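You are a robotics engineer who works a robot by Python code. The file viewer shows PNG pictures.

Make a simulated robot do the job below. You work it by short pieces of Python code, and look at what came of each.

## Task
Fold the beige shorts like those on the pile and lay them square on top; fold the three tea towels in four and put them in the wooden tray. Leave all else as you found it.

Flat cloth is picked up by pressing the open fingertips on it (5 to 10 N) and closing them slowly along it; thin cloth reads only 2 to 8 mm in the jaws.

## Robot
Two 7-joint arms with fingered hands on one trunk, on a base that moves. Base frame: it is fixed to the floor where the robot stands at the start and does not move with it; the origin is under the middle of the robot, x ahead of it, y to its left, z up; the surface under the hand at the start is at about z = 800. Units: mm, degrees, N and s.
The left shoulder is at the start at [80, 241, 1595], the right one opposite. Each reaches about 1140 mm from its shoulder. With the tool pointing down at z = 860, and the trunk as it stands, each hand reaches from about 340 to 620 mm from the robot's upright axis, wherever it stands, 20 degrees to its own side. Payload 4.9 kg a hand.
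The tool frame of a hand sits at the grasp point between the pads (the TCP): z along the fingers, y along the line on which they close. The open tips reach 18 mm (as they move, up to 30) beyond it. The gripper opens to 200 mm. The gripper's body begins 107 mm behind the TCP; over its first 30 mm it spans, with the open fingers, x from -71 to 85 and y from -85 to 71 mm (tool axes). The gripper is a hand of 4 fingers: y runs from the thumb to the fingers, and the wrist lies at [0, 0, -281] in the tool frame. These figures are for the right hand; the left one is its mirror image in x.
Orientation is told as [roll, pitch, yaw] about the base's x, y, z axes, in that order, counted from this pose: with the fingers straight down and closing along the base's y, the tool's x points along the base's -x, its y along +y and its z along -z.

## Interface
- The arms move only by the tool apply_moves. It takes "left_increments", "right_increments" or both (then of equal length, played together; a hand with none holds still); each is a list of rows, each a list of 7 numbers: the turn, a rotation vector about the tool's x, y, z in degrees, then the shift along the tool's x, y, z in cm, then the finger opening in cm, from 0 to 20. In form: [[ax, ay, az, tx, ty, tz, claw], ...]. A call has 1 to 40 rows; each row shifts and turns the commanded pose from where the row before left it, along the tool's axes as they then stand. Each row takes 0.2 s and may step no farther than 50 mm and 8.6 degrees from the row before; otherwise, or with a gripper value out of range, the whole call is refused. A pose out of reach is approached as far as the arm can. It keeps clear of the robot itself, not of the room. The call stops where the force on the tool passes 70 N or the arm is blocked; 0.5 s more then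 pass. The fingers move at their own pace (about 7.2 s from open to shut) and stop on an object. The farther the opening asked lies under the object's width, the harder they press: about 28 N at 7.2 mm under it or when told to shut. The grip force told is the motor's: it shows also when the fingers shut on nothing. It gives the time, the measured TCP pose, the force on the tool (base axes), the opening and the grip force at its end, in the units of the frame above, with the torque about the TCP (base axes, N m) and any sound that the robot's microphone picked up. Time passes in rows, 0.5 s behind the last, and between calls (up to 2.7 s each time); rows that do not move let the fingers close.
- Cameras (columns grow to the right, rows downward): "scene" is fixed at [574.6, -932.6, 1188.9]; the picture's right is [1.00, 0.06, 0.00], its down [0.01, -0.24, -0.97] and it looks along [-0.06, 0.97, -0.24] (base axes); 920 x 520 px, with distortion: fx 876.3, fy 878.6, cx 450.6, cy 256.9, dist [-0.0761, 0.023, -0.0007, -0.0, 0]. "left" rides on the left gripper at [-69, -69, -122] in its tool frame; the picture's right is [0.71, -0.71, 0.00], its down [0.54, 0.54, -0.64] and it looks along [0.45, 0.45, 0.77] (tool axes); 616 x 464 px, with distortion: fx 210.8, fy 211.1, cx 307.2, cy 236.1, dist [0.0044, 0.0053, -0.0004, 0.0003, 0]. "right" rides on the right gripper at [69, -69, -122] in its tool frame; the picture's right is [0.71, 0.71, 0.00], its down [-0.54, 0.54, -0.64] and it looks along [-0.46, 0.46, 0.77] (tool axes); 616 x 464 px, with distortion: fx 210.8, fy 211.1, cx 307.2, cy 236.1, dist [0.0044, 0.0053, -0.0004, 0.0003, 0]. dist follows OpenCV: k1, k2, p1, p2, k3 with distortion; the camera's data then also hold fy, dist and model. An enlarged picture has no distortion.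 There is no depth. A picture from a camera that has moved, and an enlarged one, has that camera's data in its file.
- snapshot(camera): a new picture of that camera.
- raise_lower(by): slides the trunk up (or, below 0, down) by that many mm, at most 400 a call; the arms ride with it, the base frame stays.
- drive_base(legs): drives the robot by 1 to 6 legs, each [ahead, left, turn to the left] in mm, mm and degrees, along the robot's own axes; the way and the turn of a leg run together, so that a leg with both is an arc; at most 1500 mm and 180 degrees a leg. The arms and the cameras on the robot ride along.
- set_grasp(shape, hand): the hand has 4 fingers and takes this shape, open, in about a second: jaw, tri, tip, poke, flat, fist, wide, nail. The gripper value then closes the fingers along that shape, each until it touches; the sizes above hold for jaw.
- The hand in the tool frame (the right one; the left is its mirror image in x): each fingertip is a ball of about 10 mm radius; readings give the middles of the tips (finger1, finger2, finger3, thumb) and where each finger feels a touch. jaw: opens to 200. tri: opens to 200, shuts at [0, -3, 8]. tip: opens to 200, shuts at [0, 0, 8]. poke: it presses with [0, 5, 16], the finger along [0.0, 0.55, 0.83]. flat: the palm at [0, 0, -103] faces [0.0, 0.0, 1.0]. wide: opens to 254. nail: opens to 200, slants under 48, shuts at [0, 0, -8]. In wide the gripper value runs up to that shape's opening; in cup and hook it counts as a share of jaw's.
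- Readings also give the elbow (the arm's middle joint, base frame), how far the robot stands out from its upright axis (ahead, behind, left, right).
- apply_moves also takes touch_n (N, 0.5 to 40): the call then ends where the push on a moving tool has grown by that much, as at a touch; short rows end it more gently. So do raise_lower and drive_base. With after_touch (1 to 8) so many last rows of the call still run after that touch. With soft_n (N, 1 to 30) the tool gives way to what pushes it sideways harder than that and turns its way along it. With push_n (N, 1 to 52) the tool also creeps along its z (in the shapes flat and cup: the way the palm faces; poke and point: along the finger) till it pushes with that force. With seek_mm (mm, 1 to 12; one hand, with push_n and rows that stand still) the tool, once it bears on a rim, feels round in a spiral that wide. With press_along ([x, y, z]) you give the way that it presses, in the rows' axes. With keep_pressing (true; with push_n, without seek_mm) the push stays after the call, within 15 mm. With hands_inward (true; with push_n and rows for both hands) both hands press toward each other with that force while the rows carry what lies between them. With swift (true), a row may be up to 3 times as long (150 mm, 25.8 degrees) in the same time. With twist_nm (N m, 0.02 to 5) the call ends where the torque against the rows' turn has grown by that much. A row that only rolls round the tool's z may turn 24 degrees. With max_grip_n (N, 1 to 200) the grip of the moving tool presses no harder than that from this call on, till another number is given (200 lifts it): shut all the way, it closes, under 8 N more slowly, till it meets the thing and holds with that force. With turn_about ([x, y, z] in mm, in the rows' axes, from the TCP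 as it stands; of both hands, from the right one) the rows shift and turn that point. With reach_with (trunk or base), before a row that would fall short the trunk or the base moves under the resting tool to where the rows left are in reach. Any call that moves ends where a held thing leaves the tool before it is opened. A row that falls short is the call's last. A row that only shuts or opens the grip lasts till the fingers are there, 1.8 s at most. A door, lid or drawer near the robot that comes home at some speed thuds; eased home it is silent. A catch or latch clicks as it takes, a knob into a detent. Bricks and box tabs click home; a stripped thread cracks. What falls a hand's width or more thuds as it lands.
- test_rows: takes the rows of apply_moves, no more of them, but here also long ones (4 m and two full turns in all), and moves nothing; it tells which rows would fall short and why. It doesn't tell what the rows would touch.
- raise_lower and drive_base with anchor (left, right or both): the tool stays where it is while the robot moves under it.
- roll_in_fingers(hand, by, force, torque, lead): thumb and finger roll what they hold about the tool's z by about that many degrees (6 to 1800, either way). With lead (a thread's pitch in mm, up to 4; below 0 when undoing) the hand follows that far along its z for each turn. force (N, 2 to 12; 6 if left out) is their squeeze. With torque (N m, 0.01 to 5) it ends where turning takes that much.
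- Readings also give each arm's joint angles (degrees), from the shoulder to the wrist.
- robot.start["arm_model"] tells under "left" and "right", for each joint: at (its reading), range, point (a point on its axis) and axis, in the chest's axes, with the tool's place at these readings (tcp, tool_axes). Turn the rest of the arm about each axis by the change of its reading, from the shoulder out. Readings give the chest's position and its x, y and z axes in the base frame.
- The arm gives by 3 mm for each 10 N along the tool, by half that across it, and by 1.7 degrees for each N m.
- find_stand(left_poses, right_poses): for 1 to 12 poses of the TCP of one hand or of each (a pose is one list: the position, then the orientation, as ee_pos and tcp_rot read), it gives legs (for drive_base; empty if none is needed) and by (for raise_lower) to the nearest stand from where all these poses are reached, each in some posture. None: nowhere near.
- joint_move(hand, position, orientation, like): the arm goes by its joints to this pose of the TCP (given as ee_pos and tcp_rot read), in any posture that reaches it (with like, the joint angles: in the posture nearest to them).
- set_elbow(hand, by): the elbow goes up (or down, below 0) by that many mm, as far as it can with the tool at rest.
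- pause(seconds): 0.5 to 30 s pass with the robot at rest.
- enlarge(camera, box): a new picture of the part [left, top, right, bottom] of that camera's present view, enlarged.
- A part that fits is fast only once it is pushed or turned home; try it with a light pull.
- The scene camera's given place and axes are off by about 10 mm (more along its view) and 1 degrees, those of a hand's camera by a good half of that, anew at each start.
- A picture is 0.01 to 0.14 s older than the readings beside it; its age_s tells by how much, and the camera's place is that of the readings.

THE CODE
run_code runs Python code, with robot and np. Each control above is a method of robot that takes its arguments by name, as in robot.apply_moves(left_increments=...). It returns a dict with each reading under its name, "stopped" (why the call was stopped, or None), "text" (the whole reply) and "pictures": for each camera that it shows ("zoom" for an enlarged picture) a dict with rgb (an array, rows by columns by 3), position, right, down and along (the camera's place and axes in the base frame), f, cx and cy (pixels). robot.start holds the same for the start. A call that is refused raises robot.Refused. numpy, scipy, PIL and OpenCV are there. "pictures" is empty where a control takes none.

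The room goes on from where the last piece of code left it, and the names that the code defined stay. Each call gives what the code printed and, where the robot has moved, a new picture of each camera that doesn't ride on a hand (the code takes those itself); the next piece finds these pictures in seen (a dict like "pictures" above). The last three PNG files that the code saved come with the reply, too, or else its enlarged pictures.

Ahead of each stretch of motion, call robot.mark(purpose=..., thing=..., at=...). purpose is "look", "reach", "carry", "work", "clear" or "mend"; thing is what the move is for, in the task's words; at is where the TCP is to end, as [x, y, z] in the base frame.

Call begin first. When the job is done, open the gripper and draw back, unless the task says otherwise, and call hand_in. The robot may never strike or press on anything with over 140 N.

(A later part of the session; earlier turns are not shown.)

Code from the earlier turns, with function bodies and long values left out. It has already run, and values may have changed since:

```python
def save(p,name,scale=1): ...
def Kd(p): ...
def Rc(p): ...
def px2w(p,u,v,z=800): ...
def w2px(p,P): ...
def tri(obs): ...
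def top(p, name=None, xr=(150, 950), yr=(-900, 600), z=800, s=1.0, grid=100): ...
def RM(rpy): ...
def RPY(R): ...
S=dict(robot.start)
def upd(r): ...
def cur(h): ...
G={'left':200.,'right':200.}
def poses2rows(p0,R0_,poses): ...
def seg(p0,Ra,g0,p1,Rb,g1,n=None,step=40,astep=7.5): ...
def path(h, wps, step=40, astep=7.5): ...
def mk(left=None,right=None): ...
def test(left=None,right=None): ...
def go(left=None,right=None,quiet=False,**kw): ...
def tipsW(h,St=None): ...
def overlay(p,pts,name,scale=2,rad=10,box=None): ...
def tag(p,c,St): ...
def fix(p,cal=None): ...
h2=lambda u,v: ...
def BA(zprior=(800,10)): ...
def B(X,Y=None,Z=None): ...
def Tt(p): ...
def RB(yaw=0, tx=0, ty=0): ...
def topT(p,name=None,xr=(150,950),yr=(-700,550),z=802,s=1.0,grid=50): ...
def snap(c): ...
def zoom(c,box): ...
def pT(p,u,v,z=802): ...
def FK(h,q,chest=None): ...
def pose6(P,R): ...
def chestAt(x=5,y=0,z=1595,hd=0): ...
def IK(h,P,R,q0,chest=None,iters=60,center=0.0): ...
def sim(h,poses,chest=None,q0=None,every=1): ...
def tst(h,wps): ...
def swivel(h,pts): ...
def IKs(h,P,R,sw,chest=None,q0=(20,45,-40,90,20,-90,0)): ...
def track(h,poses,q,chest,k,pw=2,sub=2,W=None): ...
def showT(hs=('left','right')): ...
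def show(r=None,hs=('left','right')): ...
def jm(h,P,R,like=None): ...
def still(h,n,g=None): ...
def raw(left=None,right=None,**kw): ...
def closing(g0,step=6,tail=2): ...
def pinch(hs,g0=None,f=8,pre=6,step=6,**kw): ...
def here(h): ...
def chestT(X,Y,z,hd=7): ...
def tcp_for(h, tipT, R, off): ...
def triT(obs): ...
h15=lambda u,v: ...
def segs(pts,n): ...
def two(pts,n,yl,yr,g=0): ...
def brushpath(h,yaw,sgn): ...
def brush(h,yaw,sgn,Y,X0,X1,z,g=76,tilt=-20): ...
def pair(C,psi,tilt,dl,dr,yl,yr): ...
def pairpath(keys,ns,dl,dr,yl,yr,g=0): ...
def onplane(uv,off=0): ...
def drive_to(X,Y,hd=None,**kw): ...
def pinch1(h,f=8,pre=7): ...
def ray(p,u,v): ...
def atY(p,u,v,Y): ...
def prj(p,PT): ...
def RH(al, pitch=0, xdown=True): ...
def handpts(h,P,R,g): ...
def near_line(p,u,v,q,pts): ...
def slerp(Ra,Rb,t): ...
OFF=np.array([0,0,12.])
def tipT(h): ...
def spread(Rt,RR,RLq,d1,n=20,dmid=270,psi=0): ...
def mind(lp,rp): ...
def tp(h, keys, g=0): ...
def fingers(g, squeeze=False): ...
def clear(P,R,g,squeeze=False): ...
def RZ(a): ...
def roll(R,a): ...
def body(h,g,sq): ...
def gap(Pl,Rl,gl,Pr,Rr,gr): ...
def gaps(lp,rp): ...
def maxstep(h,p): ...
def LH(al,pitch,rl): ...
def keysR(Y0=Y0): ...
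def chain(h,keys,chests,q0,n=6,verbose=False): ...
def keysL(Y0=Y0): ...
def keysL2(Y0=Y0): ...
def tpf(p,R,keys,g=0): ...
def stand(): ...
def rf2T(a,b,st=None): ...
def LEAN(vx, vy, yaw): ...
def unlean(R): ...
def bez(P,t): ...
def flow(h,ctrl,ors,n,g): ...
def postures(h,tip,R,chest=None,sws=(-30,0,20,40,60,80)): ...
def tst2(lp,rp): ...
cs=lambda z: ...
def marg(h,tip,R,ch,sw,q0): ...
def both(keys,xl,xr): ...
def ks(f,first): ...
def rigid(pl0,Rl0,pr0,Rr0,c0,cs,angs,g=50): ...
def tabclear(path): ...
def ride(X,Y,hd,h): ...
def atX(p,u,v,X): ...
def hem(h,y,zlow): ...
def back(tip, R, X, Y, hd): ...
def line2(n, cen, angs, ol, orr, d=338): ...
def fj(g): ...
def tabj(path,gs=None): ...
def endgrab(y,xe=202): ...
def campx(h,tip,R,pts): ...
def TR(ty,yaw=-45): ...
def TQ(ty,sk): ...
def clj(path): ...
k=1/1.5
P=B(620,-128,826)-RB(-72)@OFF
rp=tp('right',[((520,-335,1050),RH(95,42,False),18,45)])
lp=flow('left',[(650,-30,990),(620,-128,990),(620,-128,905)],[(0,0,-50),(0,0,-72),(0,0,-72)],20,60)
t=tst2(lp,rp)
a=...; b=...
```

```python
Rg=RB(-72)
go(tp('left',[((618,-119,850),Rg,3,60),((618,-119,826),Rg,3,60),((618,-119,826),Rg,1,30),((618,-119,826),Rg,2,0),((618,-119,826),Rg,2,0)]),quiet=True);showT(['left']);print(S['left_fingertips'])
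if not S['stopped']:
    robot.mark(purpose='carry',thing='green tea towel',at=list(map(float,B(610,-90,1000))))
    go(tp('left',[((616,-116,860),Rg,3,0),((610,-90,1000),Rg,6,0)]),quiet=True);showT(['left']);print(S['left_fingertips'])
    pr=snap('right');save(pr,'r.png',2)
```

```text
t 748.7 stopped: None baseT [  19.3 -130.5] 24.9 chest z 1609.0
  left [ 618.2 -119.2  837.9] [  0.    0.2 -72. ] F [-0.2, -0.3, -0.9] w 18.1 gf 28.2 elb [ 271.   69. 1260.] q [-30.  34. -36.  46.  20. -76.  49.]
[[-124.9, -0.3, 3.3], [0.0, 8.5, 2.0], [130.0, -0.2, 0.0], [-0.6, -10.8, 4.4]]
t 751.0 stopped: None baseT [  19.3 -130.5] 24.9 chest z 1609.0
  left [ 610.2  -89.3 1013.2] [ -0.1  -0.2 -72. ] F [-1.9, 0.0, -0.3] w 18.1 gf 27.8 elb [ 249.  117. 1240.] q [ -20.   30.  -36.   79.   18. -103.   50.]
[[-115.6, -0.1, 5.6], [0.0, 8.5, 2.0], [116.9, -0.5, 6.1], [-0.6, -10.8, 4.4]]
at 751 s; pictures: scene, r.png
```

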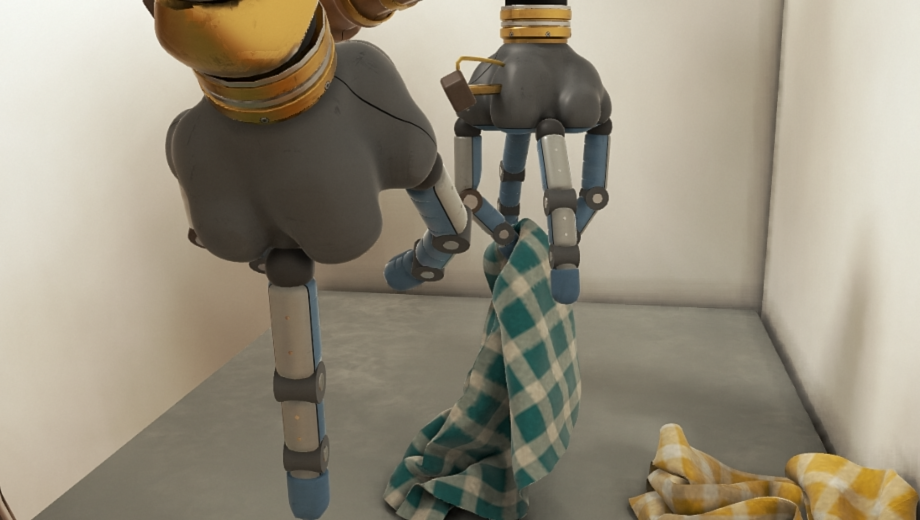

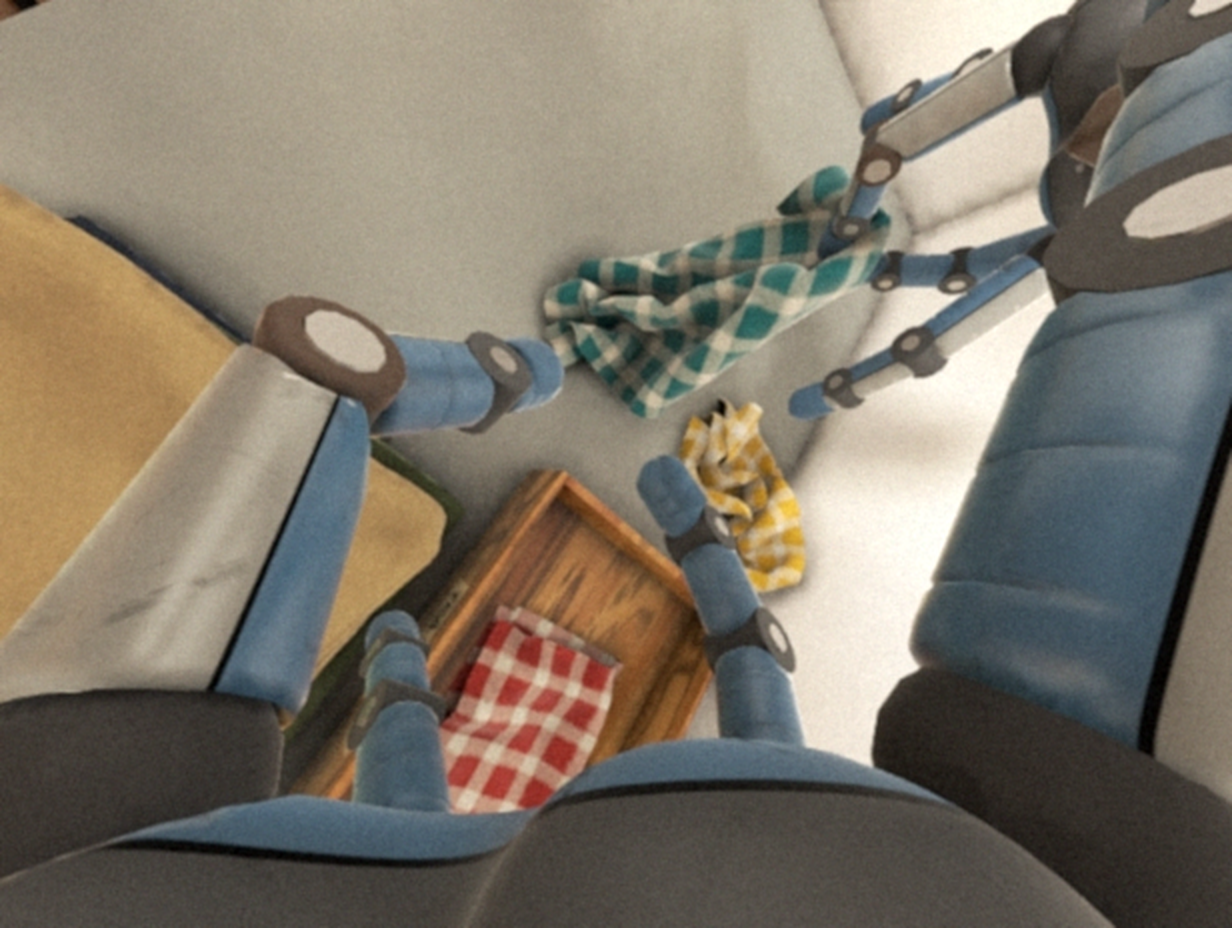

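```python
robot.mark(purpose='carry',thing='green tea towel',at=list(map(float,B(630,0,1400))))
upd(robot.raise_lower(by=110));showT()
lp=tp('left',[((630,0,1390),RB(-72,25,-8),14,0)])
rp=tp('right',[((540,-230,1040),RH(88,8,False),14,45)])
t=tst2(lp,rp);print(t,gaps(lp,rp))
if t==['every row is in reach']:
    go(lp,rp,quiet=True);showT()
    pr=snap('right');save(pr,'r.png',2);pl=snap('left');save(pl,'l.png',2)
```

```text
t 753.0 stopped: None baseT [  19.3 -130.5] 24.9 chest z 1718.6
  left [ 610.1  -89.4 1121.5] [ -0.2  -0.1 -72. ] F [-1.4, 0.7, -0.3] w 18.1 gf 28.3 elb [ 249.  119. 1350.] q [ -19.   30.  -38.   79.   19. -103.   50.]
  right [ 521.2 -343.8 1167.6] [ -0.2  48.1 -85.2] F [-2.3, -2.2, 0.6] w 43.4 gf 0.1 elb [ 286. -749. 1624.] q [ 107.   82. -136.  113.  126.  -38.  -10.]
['every row is in reach'] [65, 72, 81, 95, 113, 122, 128, 139, 155, 174, 196, 220, 245, 272]
t 756.4 stopped: None baseT [  19.3 -130.5] 24.9 chest z 1719.3
  left [ 624.7    1.8 1402.3] [ 21.9 -15.1 -75.1] F [-1.1, -1.7, -1.4] w 18.0 gf 28.3 elb [ 248.  177. 1355.] q [  -7.   31.  -32.  118.   20. -116.   45.]
  right [ 538.8 -242.6 1042.3] [  1.7  81.9 -90.2] F [-2.9, 0.3, 1.8] w 43.4 gf 0.1 elb [ 271. -621. 1396.] q [ 106.   48. -135.   72.  153.  -63.  -47.]
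at 757 s; pictures: scene, r.png, l.png
```

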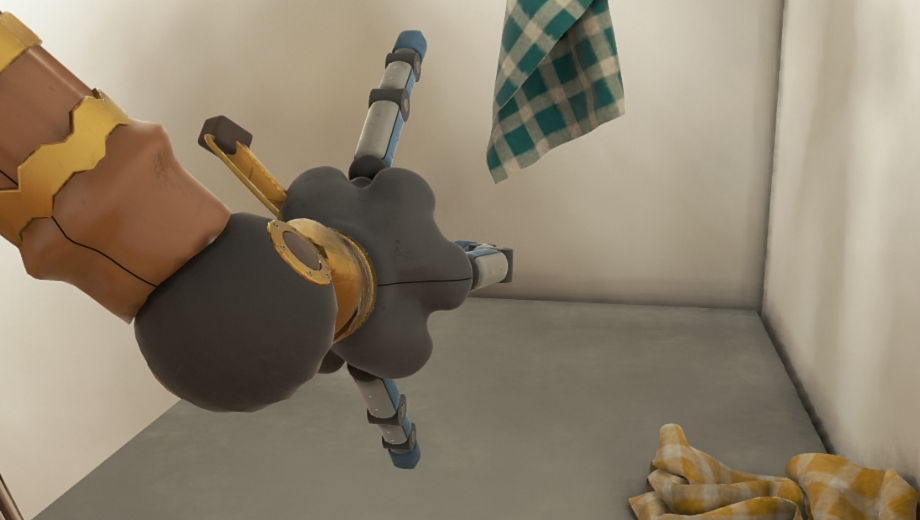

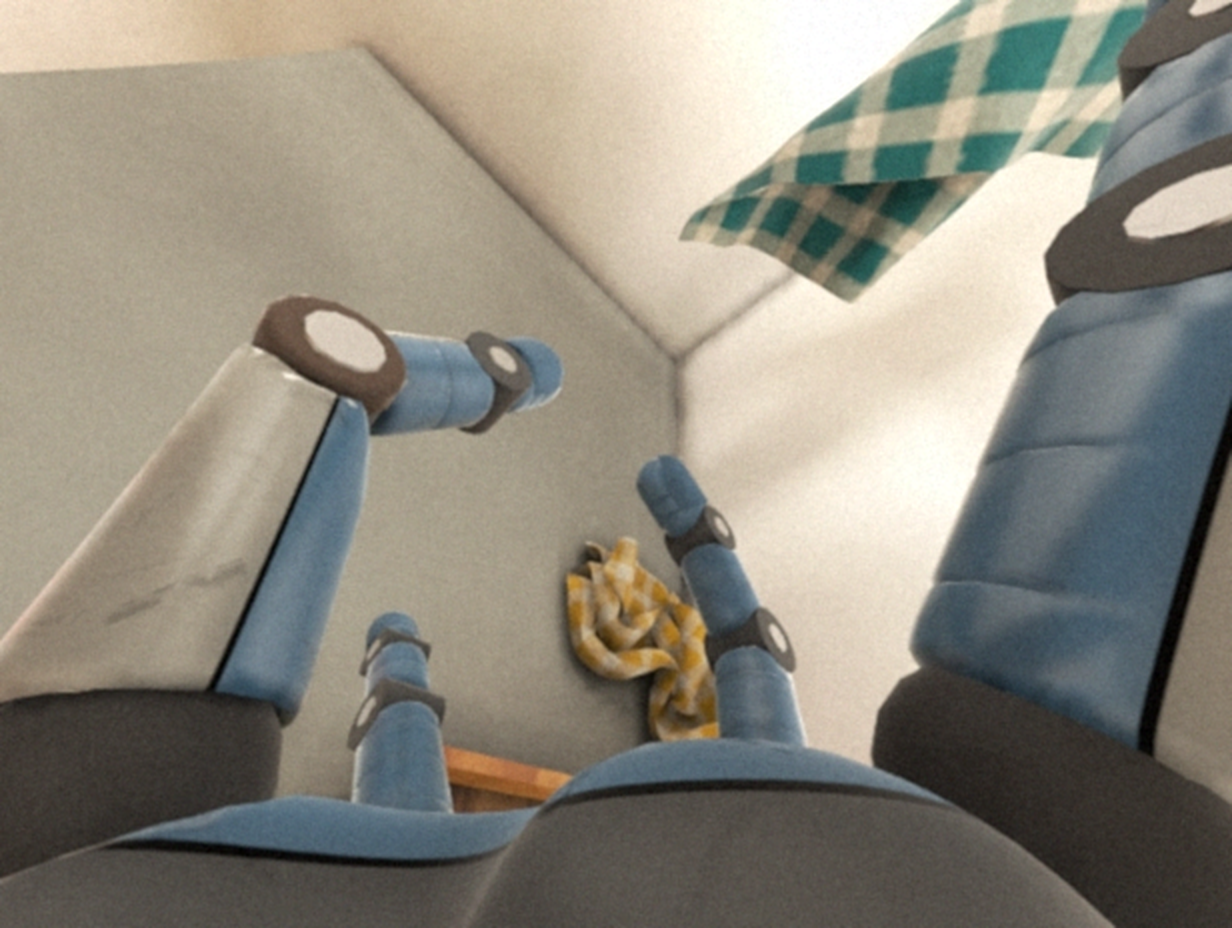

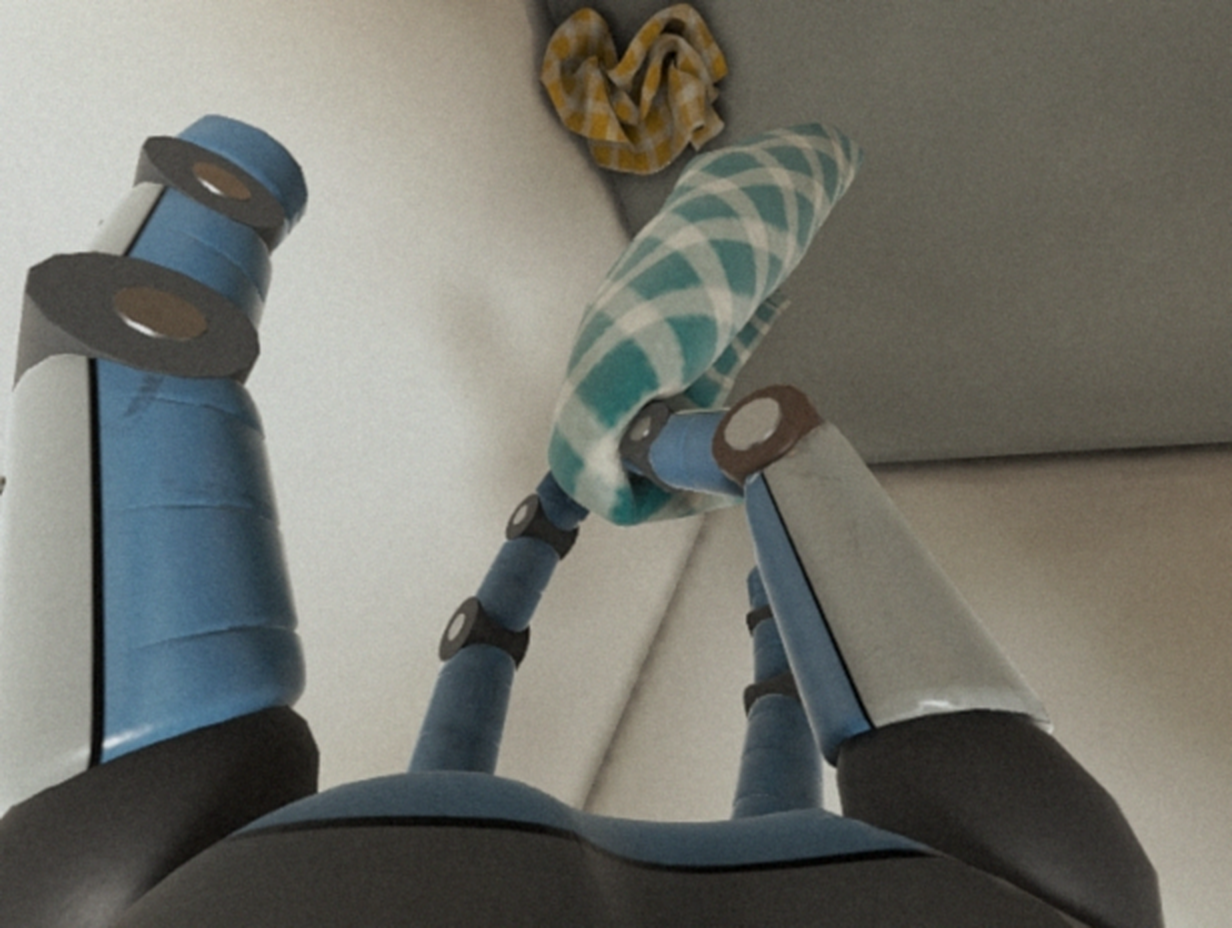

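```python
a=zoom('right',[325,0,575,187]);save(a,'z1.png',1.5)
b=zoom('scene',[380,0,734,200]);save(b,'z2.png')
c=zoom('left',[260,40,480,270]);save(c,'z3.png',1.5)
```

```text
at 759 s; pictures: z1.png, z2.png, z3.png
```

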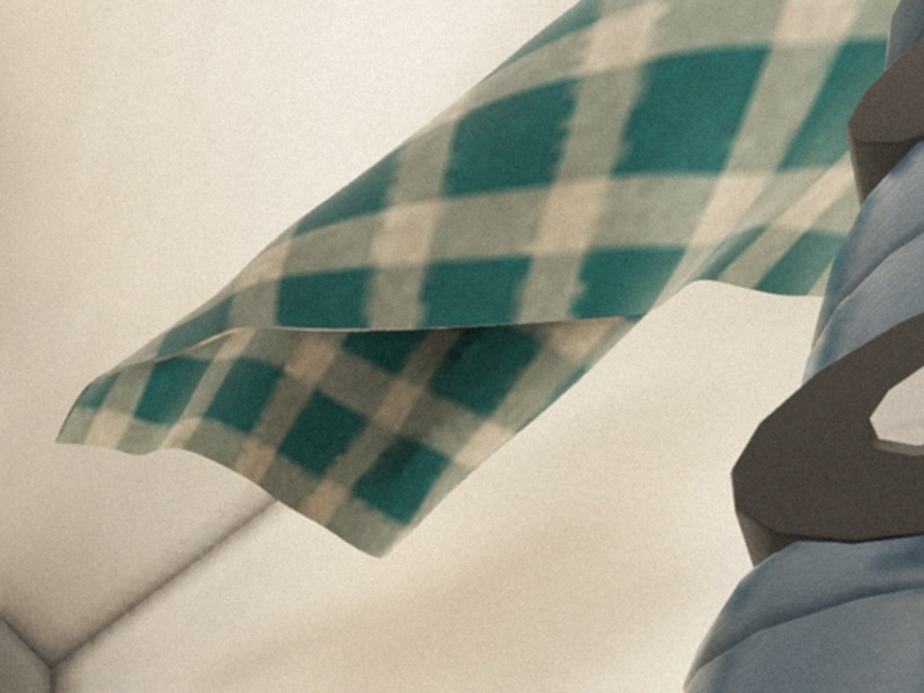

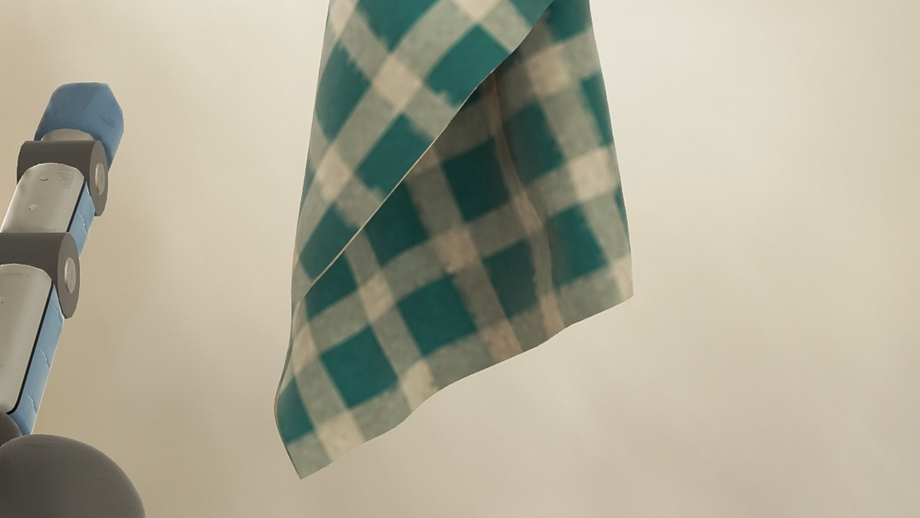

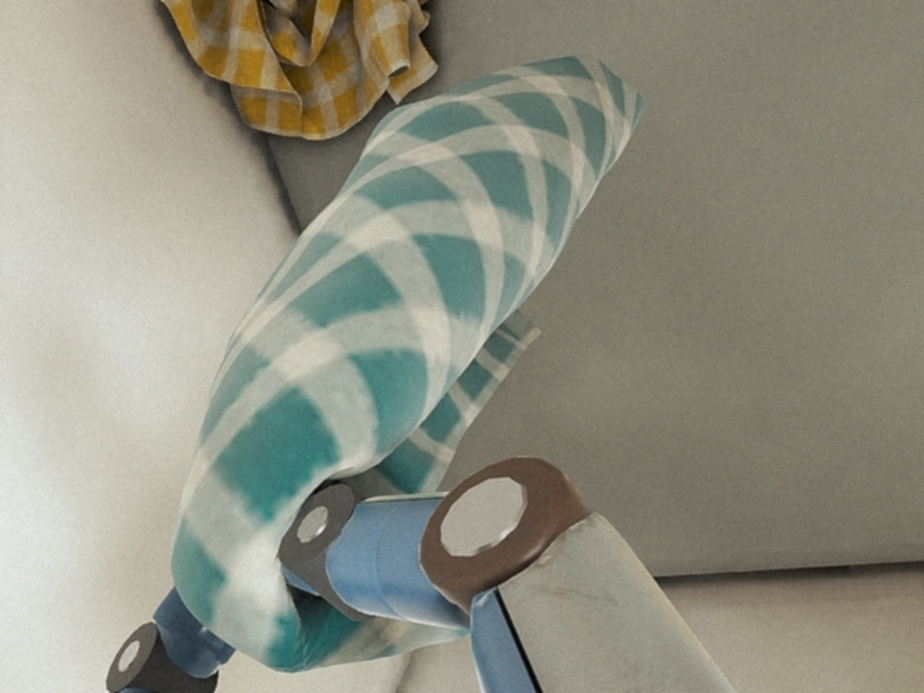

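```python
H=tipT('left');print(H)
def T2(ua,ub): 
    X,e=triT([(a,ua[0]*k,ua[1]*k),(b,*ub)]);print(X,e,round(np.linalg.norm(X-H)));return X
print('D');D=T2((56,442),(301,479))
print('bottom')
for ua,ub in [((108,447),(345,455)),((175,447),(420,403)),((250,477),(505,358)),((315,520),(555,333)),((381,557),(633,295))]: T2(ua,ub)
print('up')
pa=[(56,442),(80,395),(100,375),(185,348),(240,328),(300,330),(392,329),(547,321),(640,315),(695,280),(820,296)]
pa=[(x*k,y*k) for x,y in pa]
for ub in [(288,447),(275,405),(290,340),(305,295),(350,243),(395,188),(445,128),(500,65),(550,5)]:
    print(ub,near_line(b,*ub,a,pa))
print('left view',np.round(prj(c,D))*1.5)
```

```text
[ 629.8    0.1 1391.6]
D
[ 568.  -15. 1058.] [0.3 0.3] 340
bottom
[ 584.  -12. 1069.] [1.6 1.6] 326
[ 610.    9. 1086.] [1.3 1.3] 306
[ 642.   10. 1102.] [0.6 0.6] 290
[ 661.  -19. 1114.] [0.4 0.4] 280
[ 688.  -26. 1127.] [0.6 0.6] 272
up
(288, 447) (np.float64(0.03192877397863029), array([ 563.,  -15., 1070.]))
(275, 405) (np.float64(0.06853425105650732), array([ 560.,  -26., 1087.]))
(290, 340) (np.float64(0.035179459930759736), array([ 568.,  -42., 1112.]))
(305, 295) (np.float64(0.0038627824057107093), array([ 574.,  -52., 1129.]))
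(350, 243) (np.float64(0.061112388913514434), array([ 591.,  -57., 1147.]))
(395, 188) (np.float64(0.08141927466730144), array([ 606.,  -62., 1166.]))
(445, 128) (np.float64(0.043904857867281946), array([ 623.,  -63., 1186.]))
(500, 65) (np.float64(0.05671280047535286), array([ 641.,  -62., 1206.]))
(550, 5) (np.float64(0.017284097590483275), array([ 656.,  -41., 1226.]))
left view [627.  133.5]
at 759 s; pictures: none, as the robot has not moved
```

```python
robot.mark(purpose='work',thing='green tea towel',at=list(map(float,B(620,10,1385))))
lp=tp('left',[((620,10,1375),RB(-20,28,2),12,0)])
t=tst2(lp,None);print(t);sim('left',lp,every=100)
if t==['every row is in reach']:
    go(lp,None,quiet=True);showT()
    a=zoom('right',[325,20,575,207]);save(a,'z1.png',1.5)
    b=zoom('scene',[400,30,754,230]);save(b,'z2.png')
    pl=snap('left');save(pl,'l.png',2)
```

```text
['every row is in reach']
left [ 624.    2. 1401.] err 0 0 q [   0.   34.  -42.  117.   24. -113.   55.] elbT [ 254.  209. 1366.]
left [ 614.   10. 1386.] err 0 0 q [   8.   38.  -58.  119.   19. -113.  109.] elbT [ 260.  244. 1382.]
t 762.2 stopped: None baseT [  19.3 -130.5] 24.9 chest z 1719.3
  left [ 614.4   10.5 1384.7] [ 12.2 -25.3 -22.8] F [-0.8, 0.4, -0.7] w 18.0 gf 28.1 elb [ 245.  206. 1358.] q [   1.   33.  -49.  120.   13. -115.  102.]
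  right [ 538.9 -242.3 1042.2] [  1.5  81.8 -90.4] F [-2.7, 0.9, 1.6] w 43.4 gf 0.1 elb [ 271. -621. 1396.] q [ 106.   48. -136.   72.  153.  -63.  -47.]
at 763 s; pictures: scene, z1.png, z2.png, l.png
```

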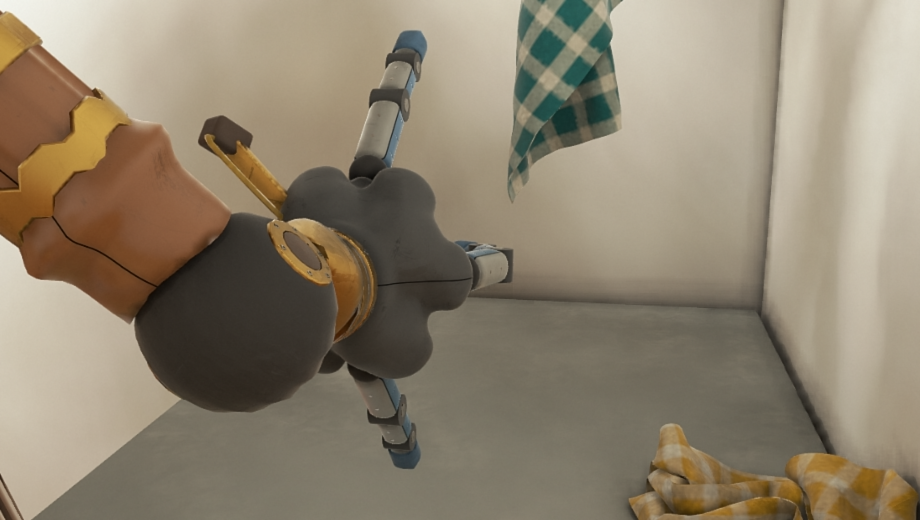

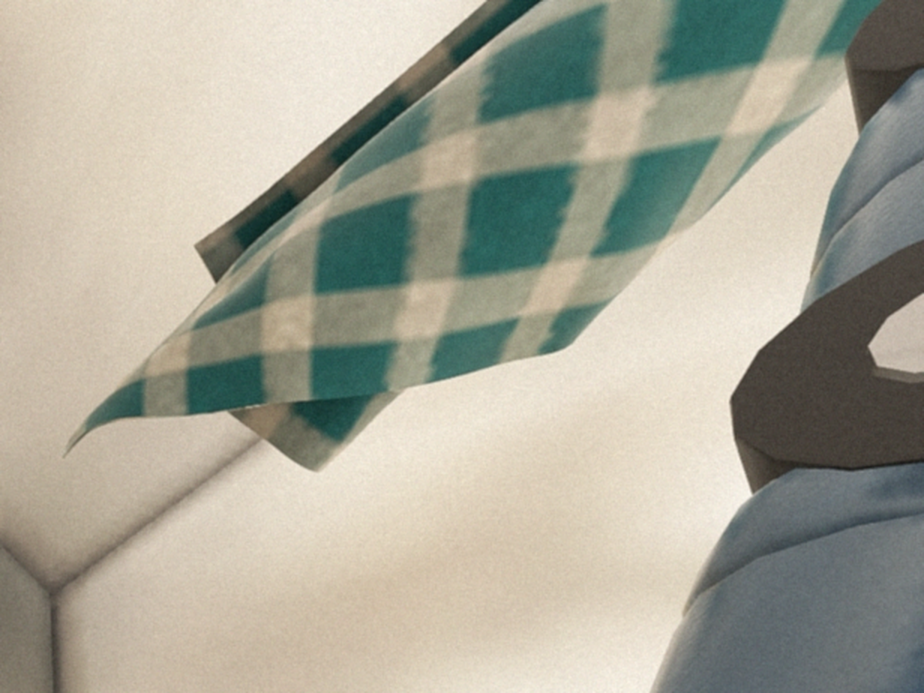

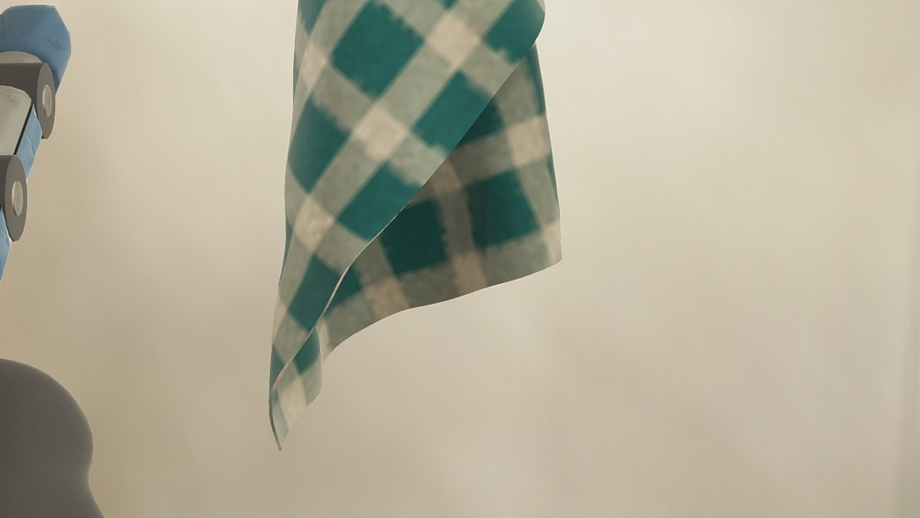

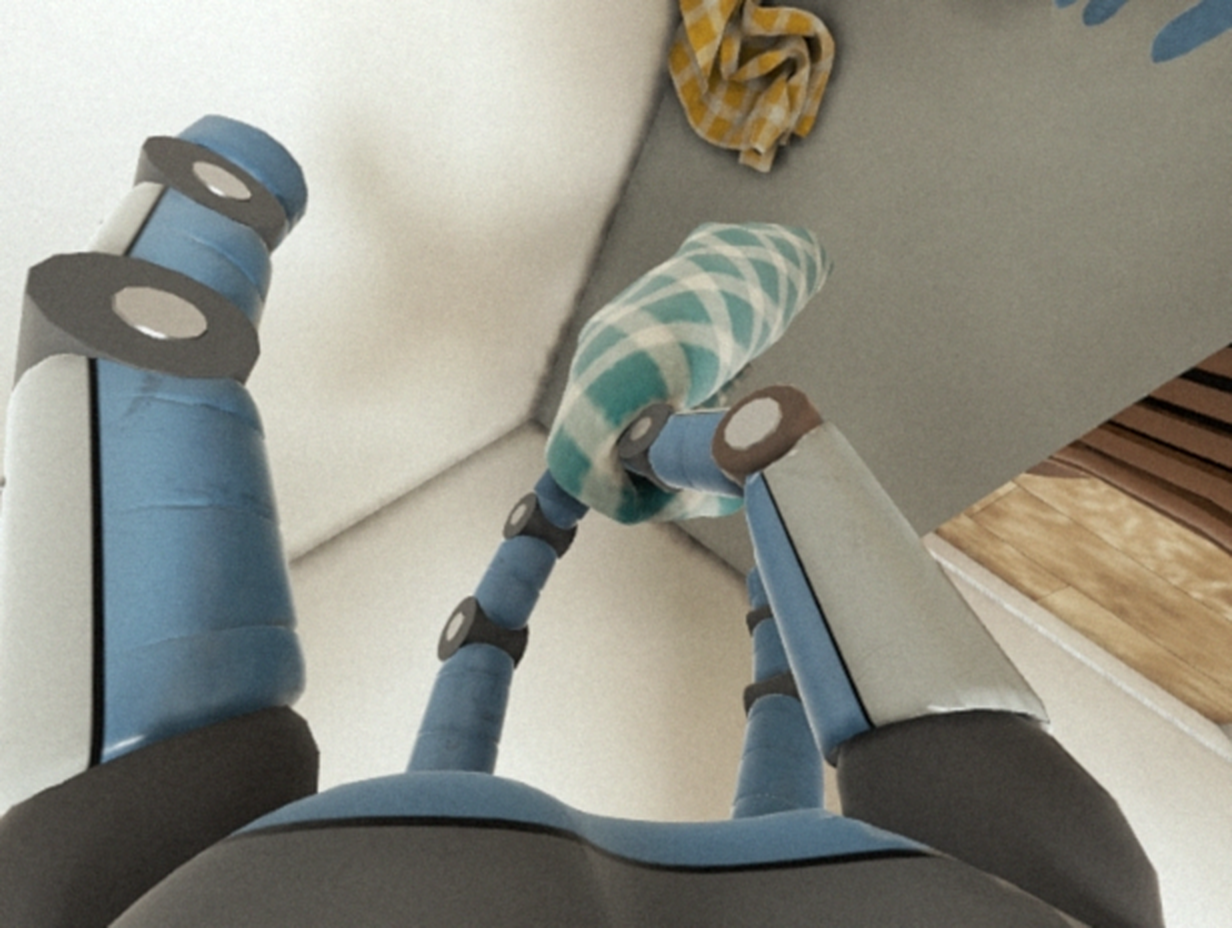

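```python
H=tipT('left')
D=T2((64,457),(281,450))
pa=[(64,457),(85,432),(120,417),(190,414),(290,402),(410,387),(570,346)]
pa=[(x*k,y*k) for x,y in pa]
for ub in [(272,420),(274,385),(295,355),(320,320),(345,272),(380,232),(440,165),(500,90)]:
    print(ub,near_line(b,*ub,a,pa))
print('fold',T2((317,471),(561,259)))
rp=tp('right',[((585,-110,1062),RH(85,0,False),8,45),((590,-20,1066),RH(85,0,False),6,45)])
print(tst2(None,rp));sim('right',rp,every=100)
```

```text
[ 585.  -49. 1047.] [0.2 0.2] 334
(272, 420) (np.float64(0.03727745575330321), array([ 582.,  -52., 1058.]))
(274, 385) (np.float64(0.005946306123679197), array([ 583.,  -59., 1071.]))
(295, 355) (np.float64(0.004958409855729457), array([ 591.,  -62., 1082.]))
(320, 320) (np.float64(0.03165180405213232), array([ 600.,  -65., 1095.]))
(345, 272) (np.float64(0.06485878645347251), array([ 609.,  -71., 1112.]))
(380, 232) (np.float64(0.01708305119877951), array([ 620.,  -68., 1126.]))
(440, 165) (np.float64(0.020489172421630807), array([ 640.,  -61., 1148.]))
(500, 90) (np.float64(0.1214982412733974), array([ 659.,  -50., 1172.]))
[ 681.   -1. 1111.] [0.6 0.6] 270
fold [ 681.   -1. 1111.]
['every row is in reach']
right [ 545. -227. 1045.] err 0 0 q [ 105.   46. -134.   72.  153.  -63.  -47.] elbT [ 277. -613. 1388.]
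right [ 589.  -32. 1066.] err 0 0 q [  92.   33. -125.   71.  154.  -53.  -45.] elbT [ 313. -511. 1329.]
at 765 s; pictures: scene
```

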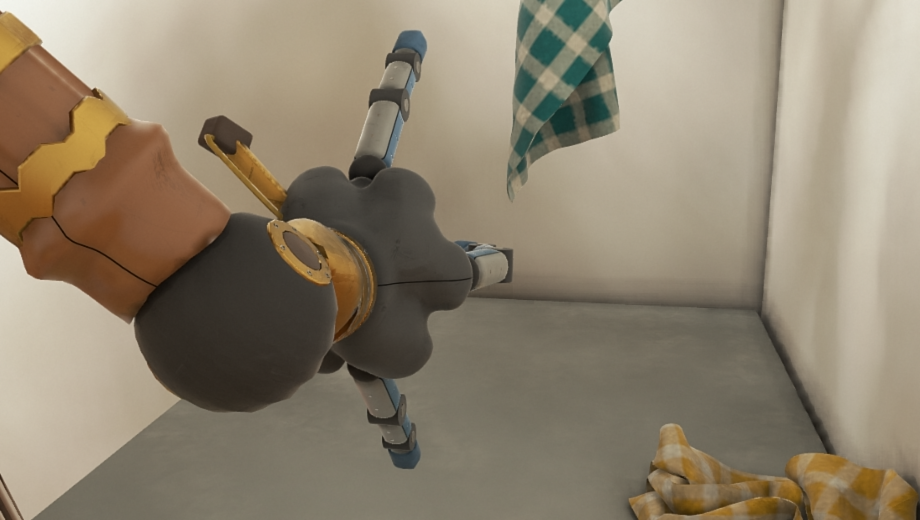

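```python
Rq=RH(84,-8,False);zd=Tt(Rq[:,2]);tg=np.array([585,-38,1077.])
rp=tp('right',[(tg-zd*60,Rq,8,42)])
t=tst2(None,tp('right',[(tg-zd*60,Rq,8,42),(tg,Rq,4,42)]));print(t)
if t==['every row is in reach']:
    robot.mark(purpose='reach',thing='corner of the green tea towel',at=list(map(float,B(tg))))
    go(None,rp,quiet=True);showT()
    a=zoom('right',[240,100,440,250]);save(a,'z1.png',1.5)
    print(np.round(prj(a,D))*1.5,np.round(prj(a,tg))*1.5)
```

```text
['every row is in reach']
t 767.0 stopped: None baseT [  19.3 -130.5] 24.9 chest z 1719.1
  left [ 614.3   10.  1385. ] [ 12.3 -25.2 -22.8] F [-1.5, 0.8, -0.6] w 18.0 gf 28.1 elb [ 246.  205. 1358.] q [   1.   33.  -49.  120.   13. -116.  102.]
  right [ 577.4 -109.2 1066.8] [-177.8   81.7   86.3] F [-4.2, 0.4, 1.7] w 41.1 gf 0.0 elb [ 278. -509. 1321.] q [ 101.   30. -124.   63.  154.  -70.  -48.]
[204.  484.5] [295.5 360. ]
at 767 s; pictures: scene, z1.png
```

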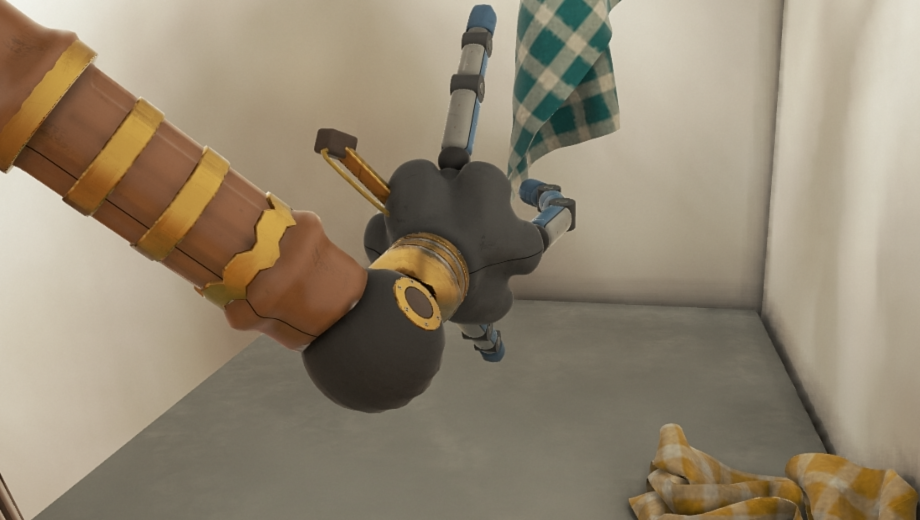

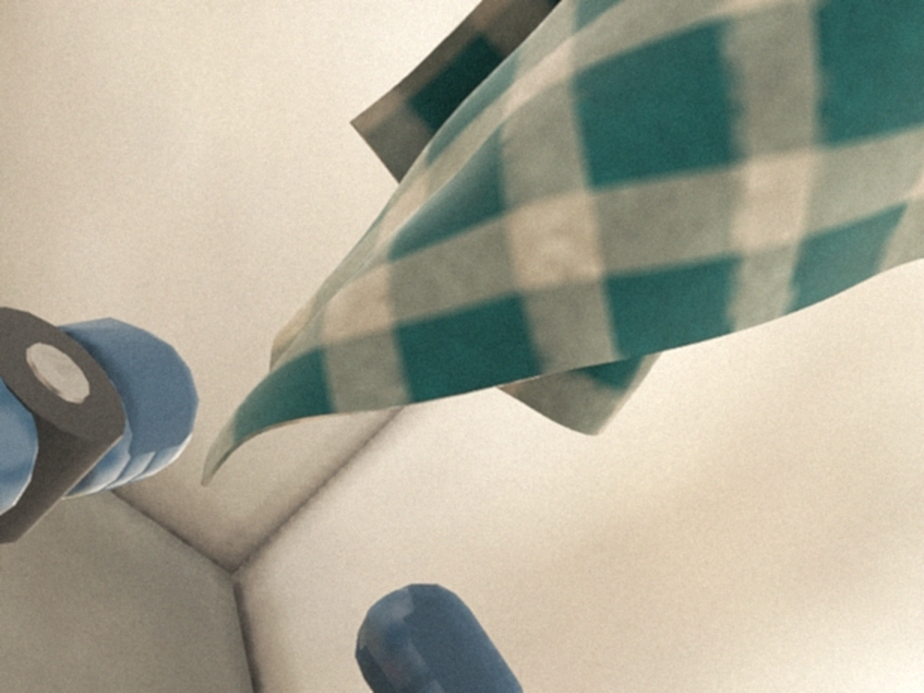

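```python
t2=tg+zd*4
go(None,tp('right',[(t2,Rq,4,42),(t2,Rq,2,42),(t2,Rq,2,0),(t2,Rq,1,0)]),quiet=True);showT(['right']);print(S['right_fingertips'])
a=zoom('right',[240,140,440,290]);save(a,'z1.png',1.5)
pl=snap('left');save(pl,'l.png',2)
```

```text
t 771.7 stopped: None baseT [  19.3 -130.5] 24.9 chest z 1719.3
  right [ 584.1  -45.2 1075.9] [178.6  82.   82.4] F [-4.1, -0.1, 0.3] w 0.0 gf 28.3 elb [ 286. -487. 1313.] q [  97.   28. -123.   66.  154.  -63.  -48.]
[[137.1, 0.7, -6.5], [-0.9, 10.5, 12.6], [-134.8, 0.3, -3.6], [0.4, -5.0, 10.5]]
at 772 s; pictures: scene, z1.png, l.png
```

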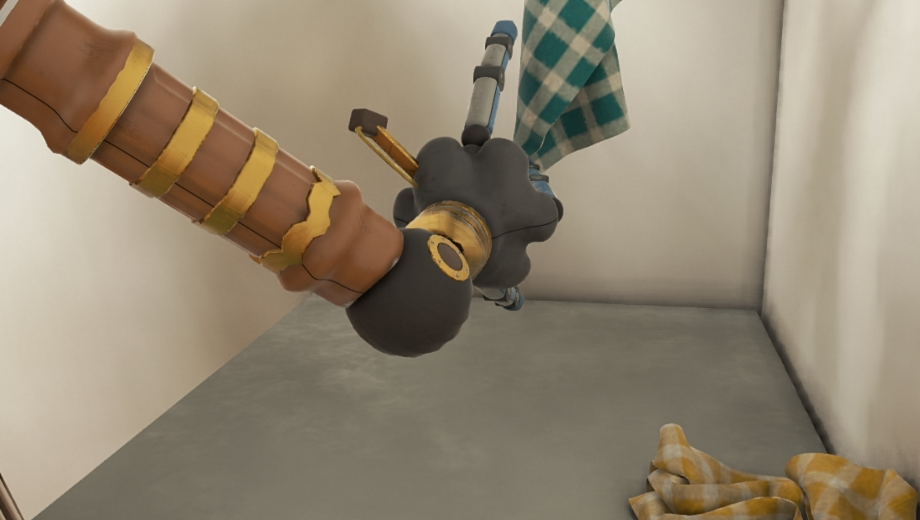

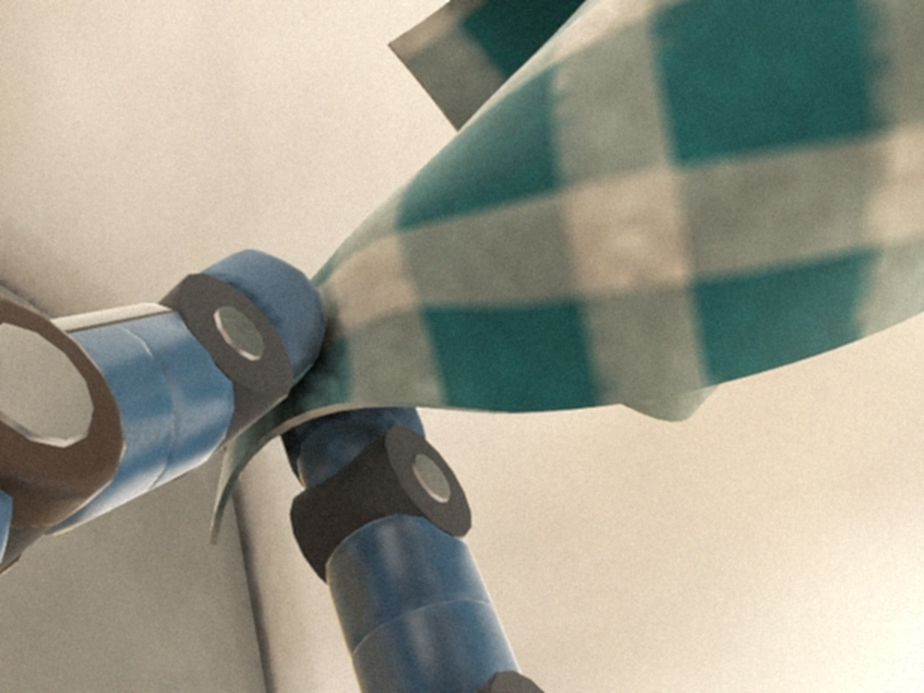

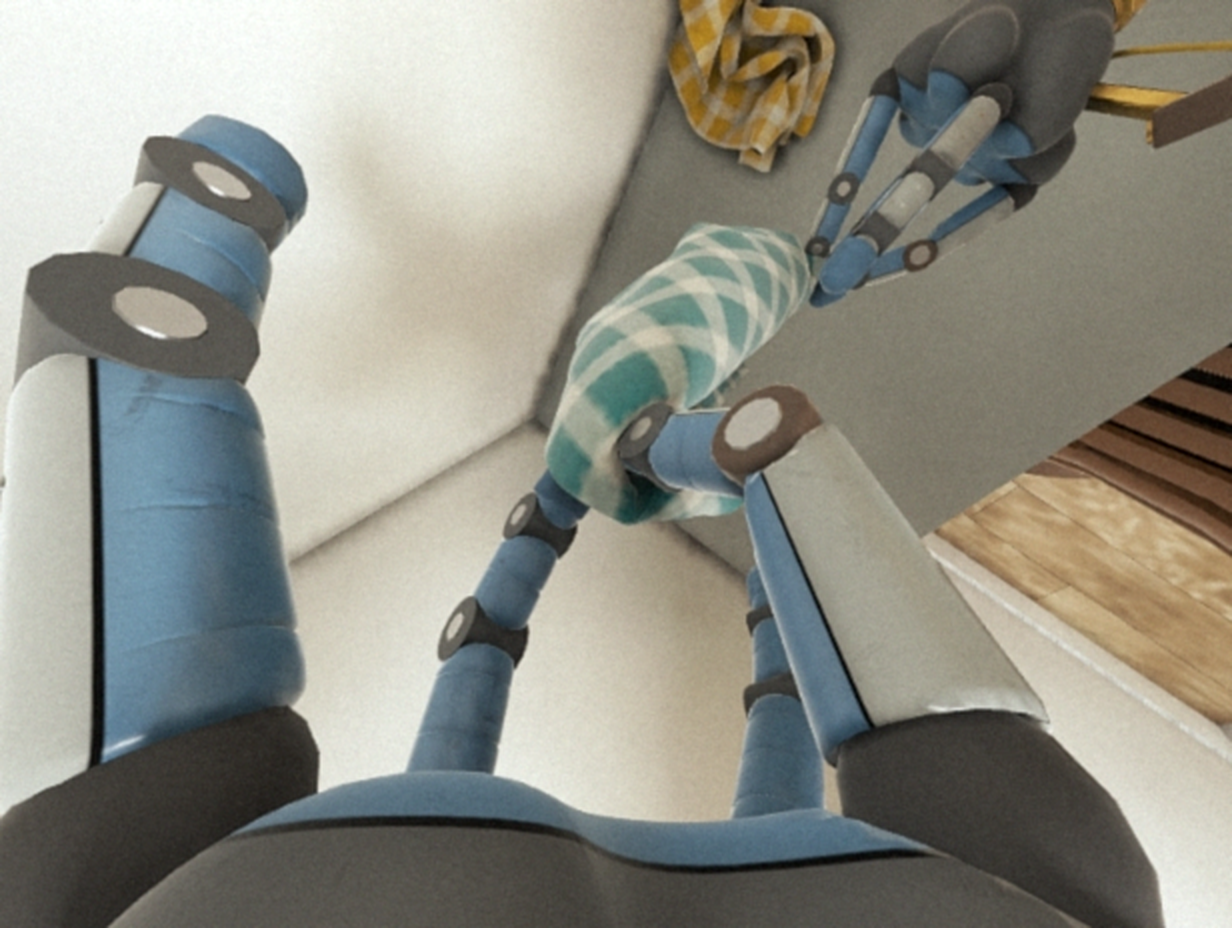

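```python
def swap(Rt,RR,vs,RLq,n=24):
    r0=tipT('right');l0=tipT('left');Rr0=cur('right')[1];Rl0=cur('left')[1];lp=[];rp=[]
    d0=np.linalg.norm(l0-r0)
    for i in range(1,n+1):
        t=i/n;r=bez([r0]+[np.array(x,float) for x in Rt],t);v=bez([l0-r0]+[np.array(x,float) for x in vs],t)
        v=v/np.linalg.norm(v)*(275+(d0-275)*max(0,1-t*6))
        Qr=slerp(Rr0,RR,t);Ql=slerp(Rl0,RLq,t)
        rp.append((B(r)-Qr@OFF,Qr,0));lp.append((B(r+v)-Ql@OFF,Ql,0))
    return lp,rp
lp,rp=swap([(720,-30,1120),(700,20,1355)],RB(0,0,62),[(-330,120,200),(-190,70,-190)],RH(-12,15))
print(gaps(lp,rp),tst2(lp,rp),maxstep('left',lp),maxstep('right',rp))
sim('left',lp,every=6);sim('right',rp,every=6)
```

```text
[155, 149, 142, 136, 137, 137, 138, 139, 140, 141, 142, 144, 145, 141, 134, 127, 120, 112, 105, 98, 91, 87, 84, 83] ['left hand would fall short: row 18, 19, 20, 21 (row 18: joint 3 at its end (1 is at the shoulder); short by 5.0 mm and 1.0 degrees; another posture of the arm reaches the last pose; with reach_with the robot looks for a place from which the rows are in reach)'] (20, np.float64(2.1)) (20, np.float64(4.0))
left [ 596.   17. 1383.] err 0 0 q [  10.   34.  -59.  123.   17. -113.  107.] elbT [ 235.  243. 1363.]
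left [ 503.   54. 1351.] err 0 0 q [ 47.  -5. -78. 141.  -4. -99.  73.] elbT [  22.   73. 1274.]
left [ 446.   82. 1302.] err 0 0 q [ 14. -28. -28. 145.  10. -72.  55.] elbT [-134.  -10. 1308.]
left [ 437.   99. 1225.] err 0 0 q [  9. -36. -13. 132.  38. -47.  36.] elbT [-193.  -18. 1334.]
left [ 500.   92. 1170.] err 0 0 q [  3. -28. -11. 114.  60. -31.  20.] elbT [-157.   30. 1306.]
right [ 595.  -45. 1080.] err 0 0 q [  93.   28. -119.   65.  152.  -64.  -50.] elbT [ 301. -485. 1315.]
right [ 651.  -39. 1119.] err 0 0 q [  82.   34. -109.   69.  144.  -60.  -58.] elbT [ 359. -503. 1343.]
right [ 687.  -28. 1182.] err 0 0 q [  79.   43. -106.   81.  134.  -52.  -62.] elbT [ 404. -538. 1386.]
right [ 702.  -10. 1270.] err 0 0 q [  76.   56. -106.   97.  123.  -40.  -60.] elbT [ 454. -578. 1457.]
right [ 700.    9. 1361.] err 0 0 q [  72.   71. -106.  111.  110.  -29.  -50.] elbT [ 511. -601. 1564.]
at 773 s; pictures: scene
```

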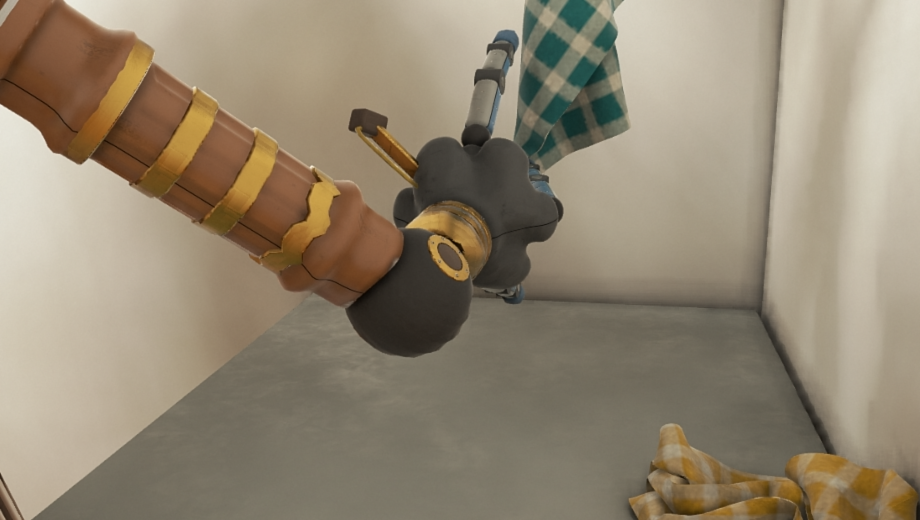

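```python
for Rt,vs,RL in [([(740,-30,1100),(710,20,1350)],[(-270,190,170),(-190,110,-165)],RH(-15,40)),([(760,-30,1080),(720,20,1340)],[(-290,170,140),(-190,100,-175)],RH(-15,35))]:
    lp,rp=swap(Rt,RB(0,0,62),vs,RL,20)
    print(gaps(lp,rp),tst2(lp,rp),maxstep('left',lp),maxstep('right',rp))
    sim('left',lp,every=10)
```

```text
[156, 150, 144, 144, 146, 149, 151, 154, 156, 150, 142, 134, 127, 119, 112, 106, 101, 97, 96, 96] ['every row is in reach'] (22, np.float64(1.3)) (25, np.float64(4.8))
left [ 600.   26. 1379.] err 0 0 q [  10.   34.  -57.  122.   17. -113.  105.] elbT [ 233.  241. 1361.]
left [ 488.  137. 1285.] err 0 0 q [ 48. -17. -56. 138.   6. -94.  52.] elbT [  -4.    7. 1284.]
left [ 511.  133. 1192.] err 0 0 q [ 49. -26. -44. 125.  21. -74.  36.] elbT [ -27.  -54. 1305.]
[155, 149, 143, 143, 145, 148, 151, 154, 146, 138, 129, 122, 114, 107, 101, 96, 92, 90, 89, 91] ['every row is in reach'] (23, np.float64(1.6)) (26, np.float64(4.8))
left [ 600.   25. 1377.] err 0 0 q [   9.   32.  -56.  122.   15. -113.  104.] elbT [ 229.  232. 1355.]
left [ 484.  126. 1254.] err 0 0 q [ 42. -22. -47. 136.   8. -85.  48.] elbT [ -35.  -24. 1294.]
left [ 522.  122. 1173.] err 0 0 q [ 43. -26. -38. 121.  28. -65.  34.] elbT [ -46.  -46. 1303.]
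at 773 s; pictures: scene
```

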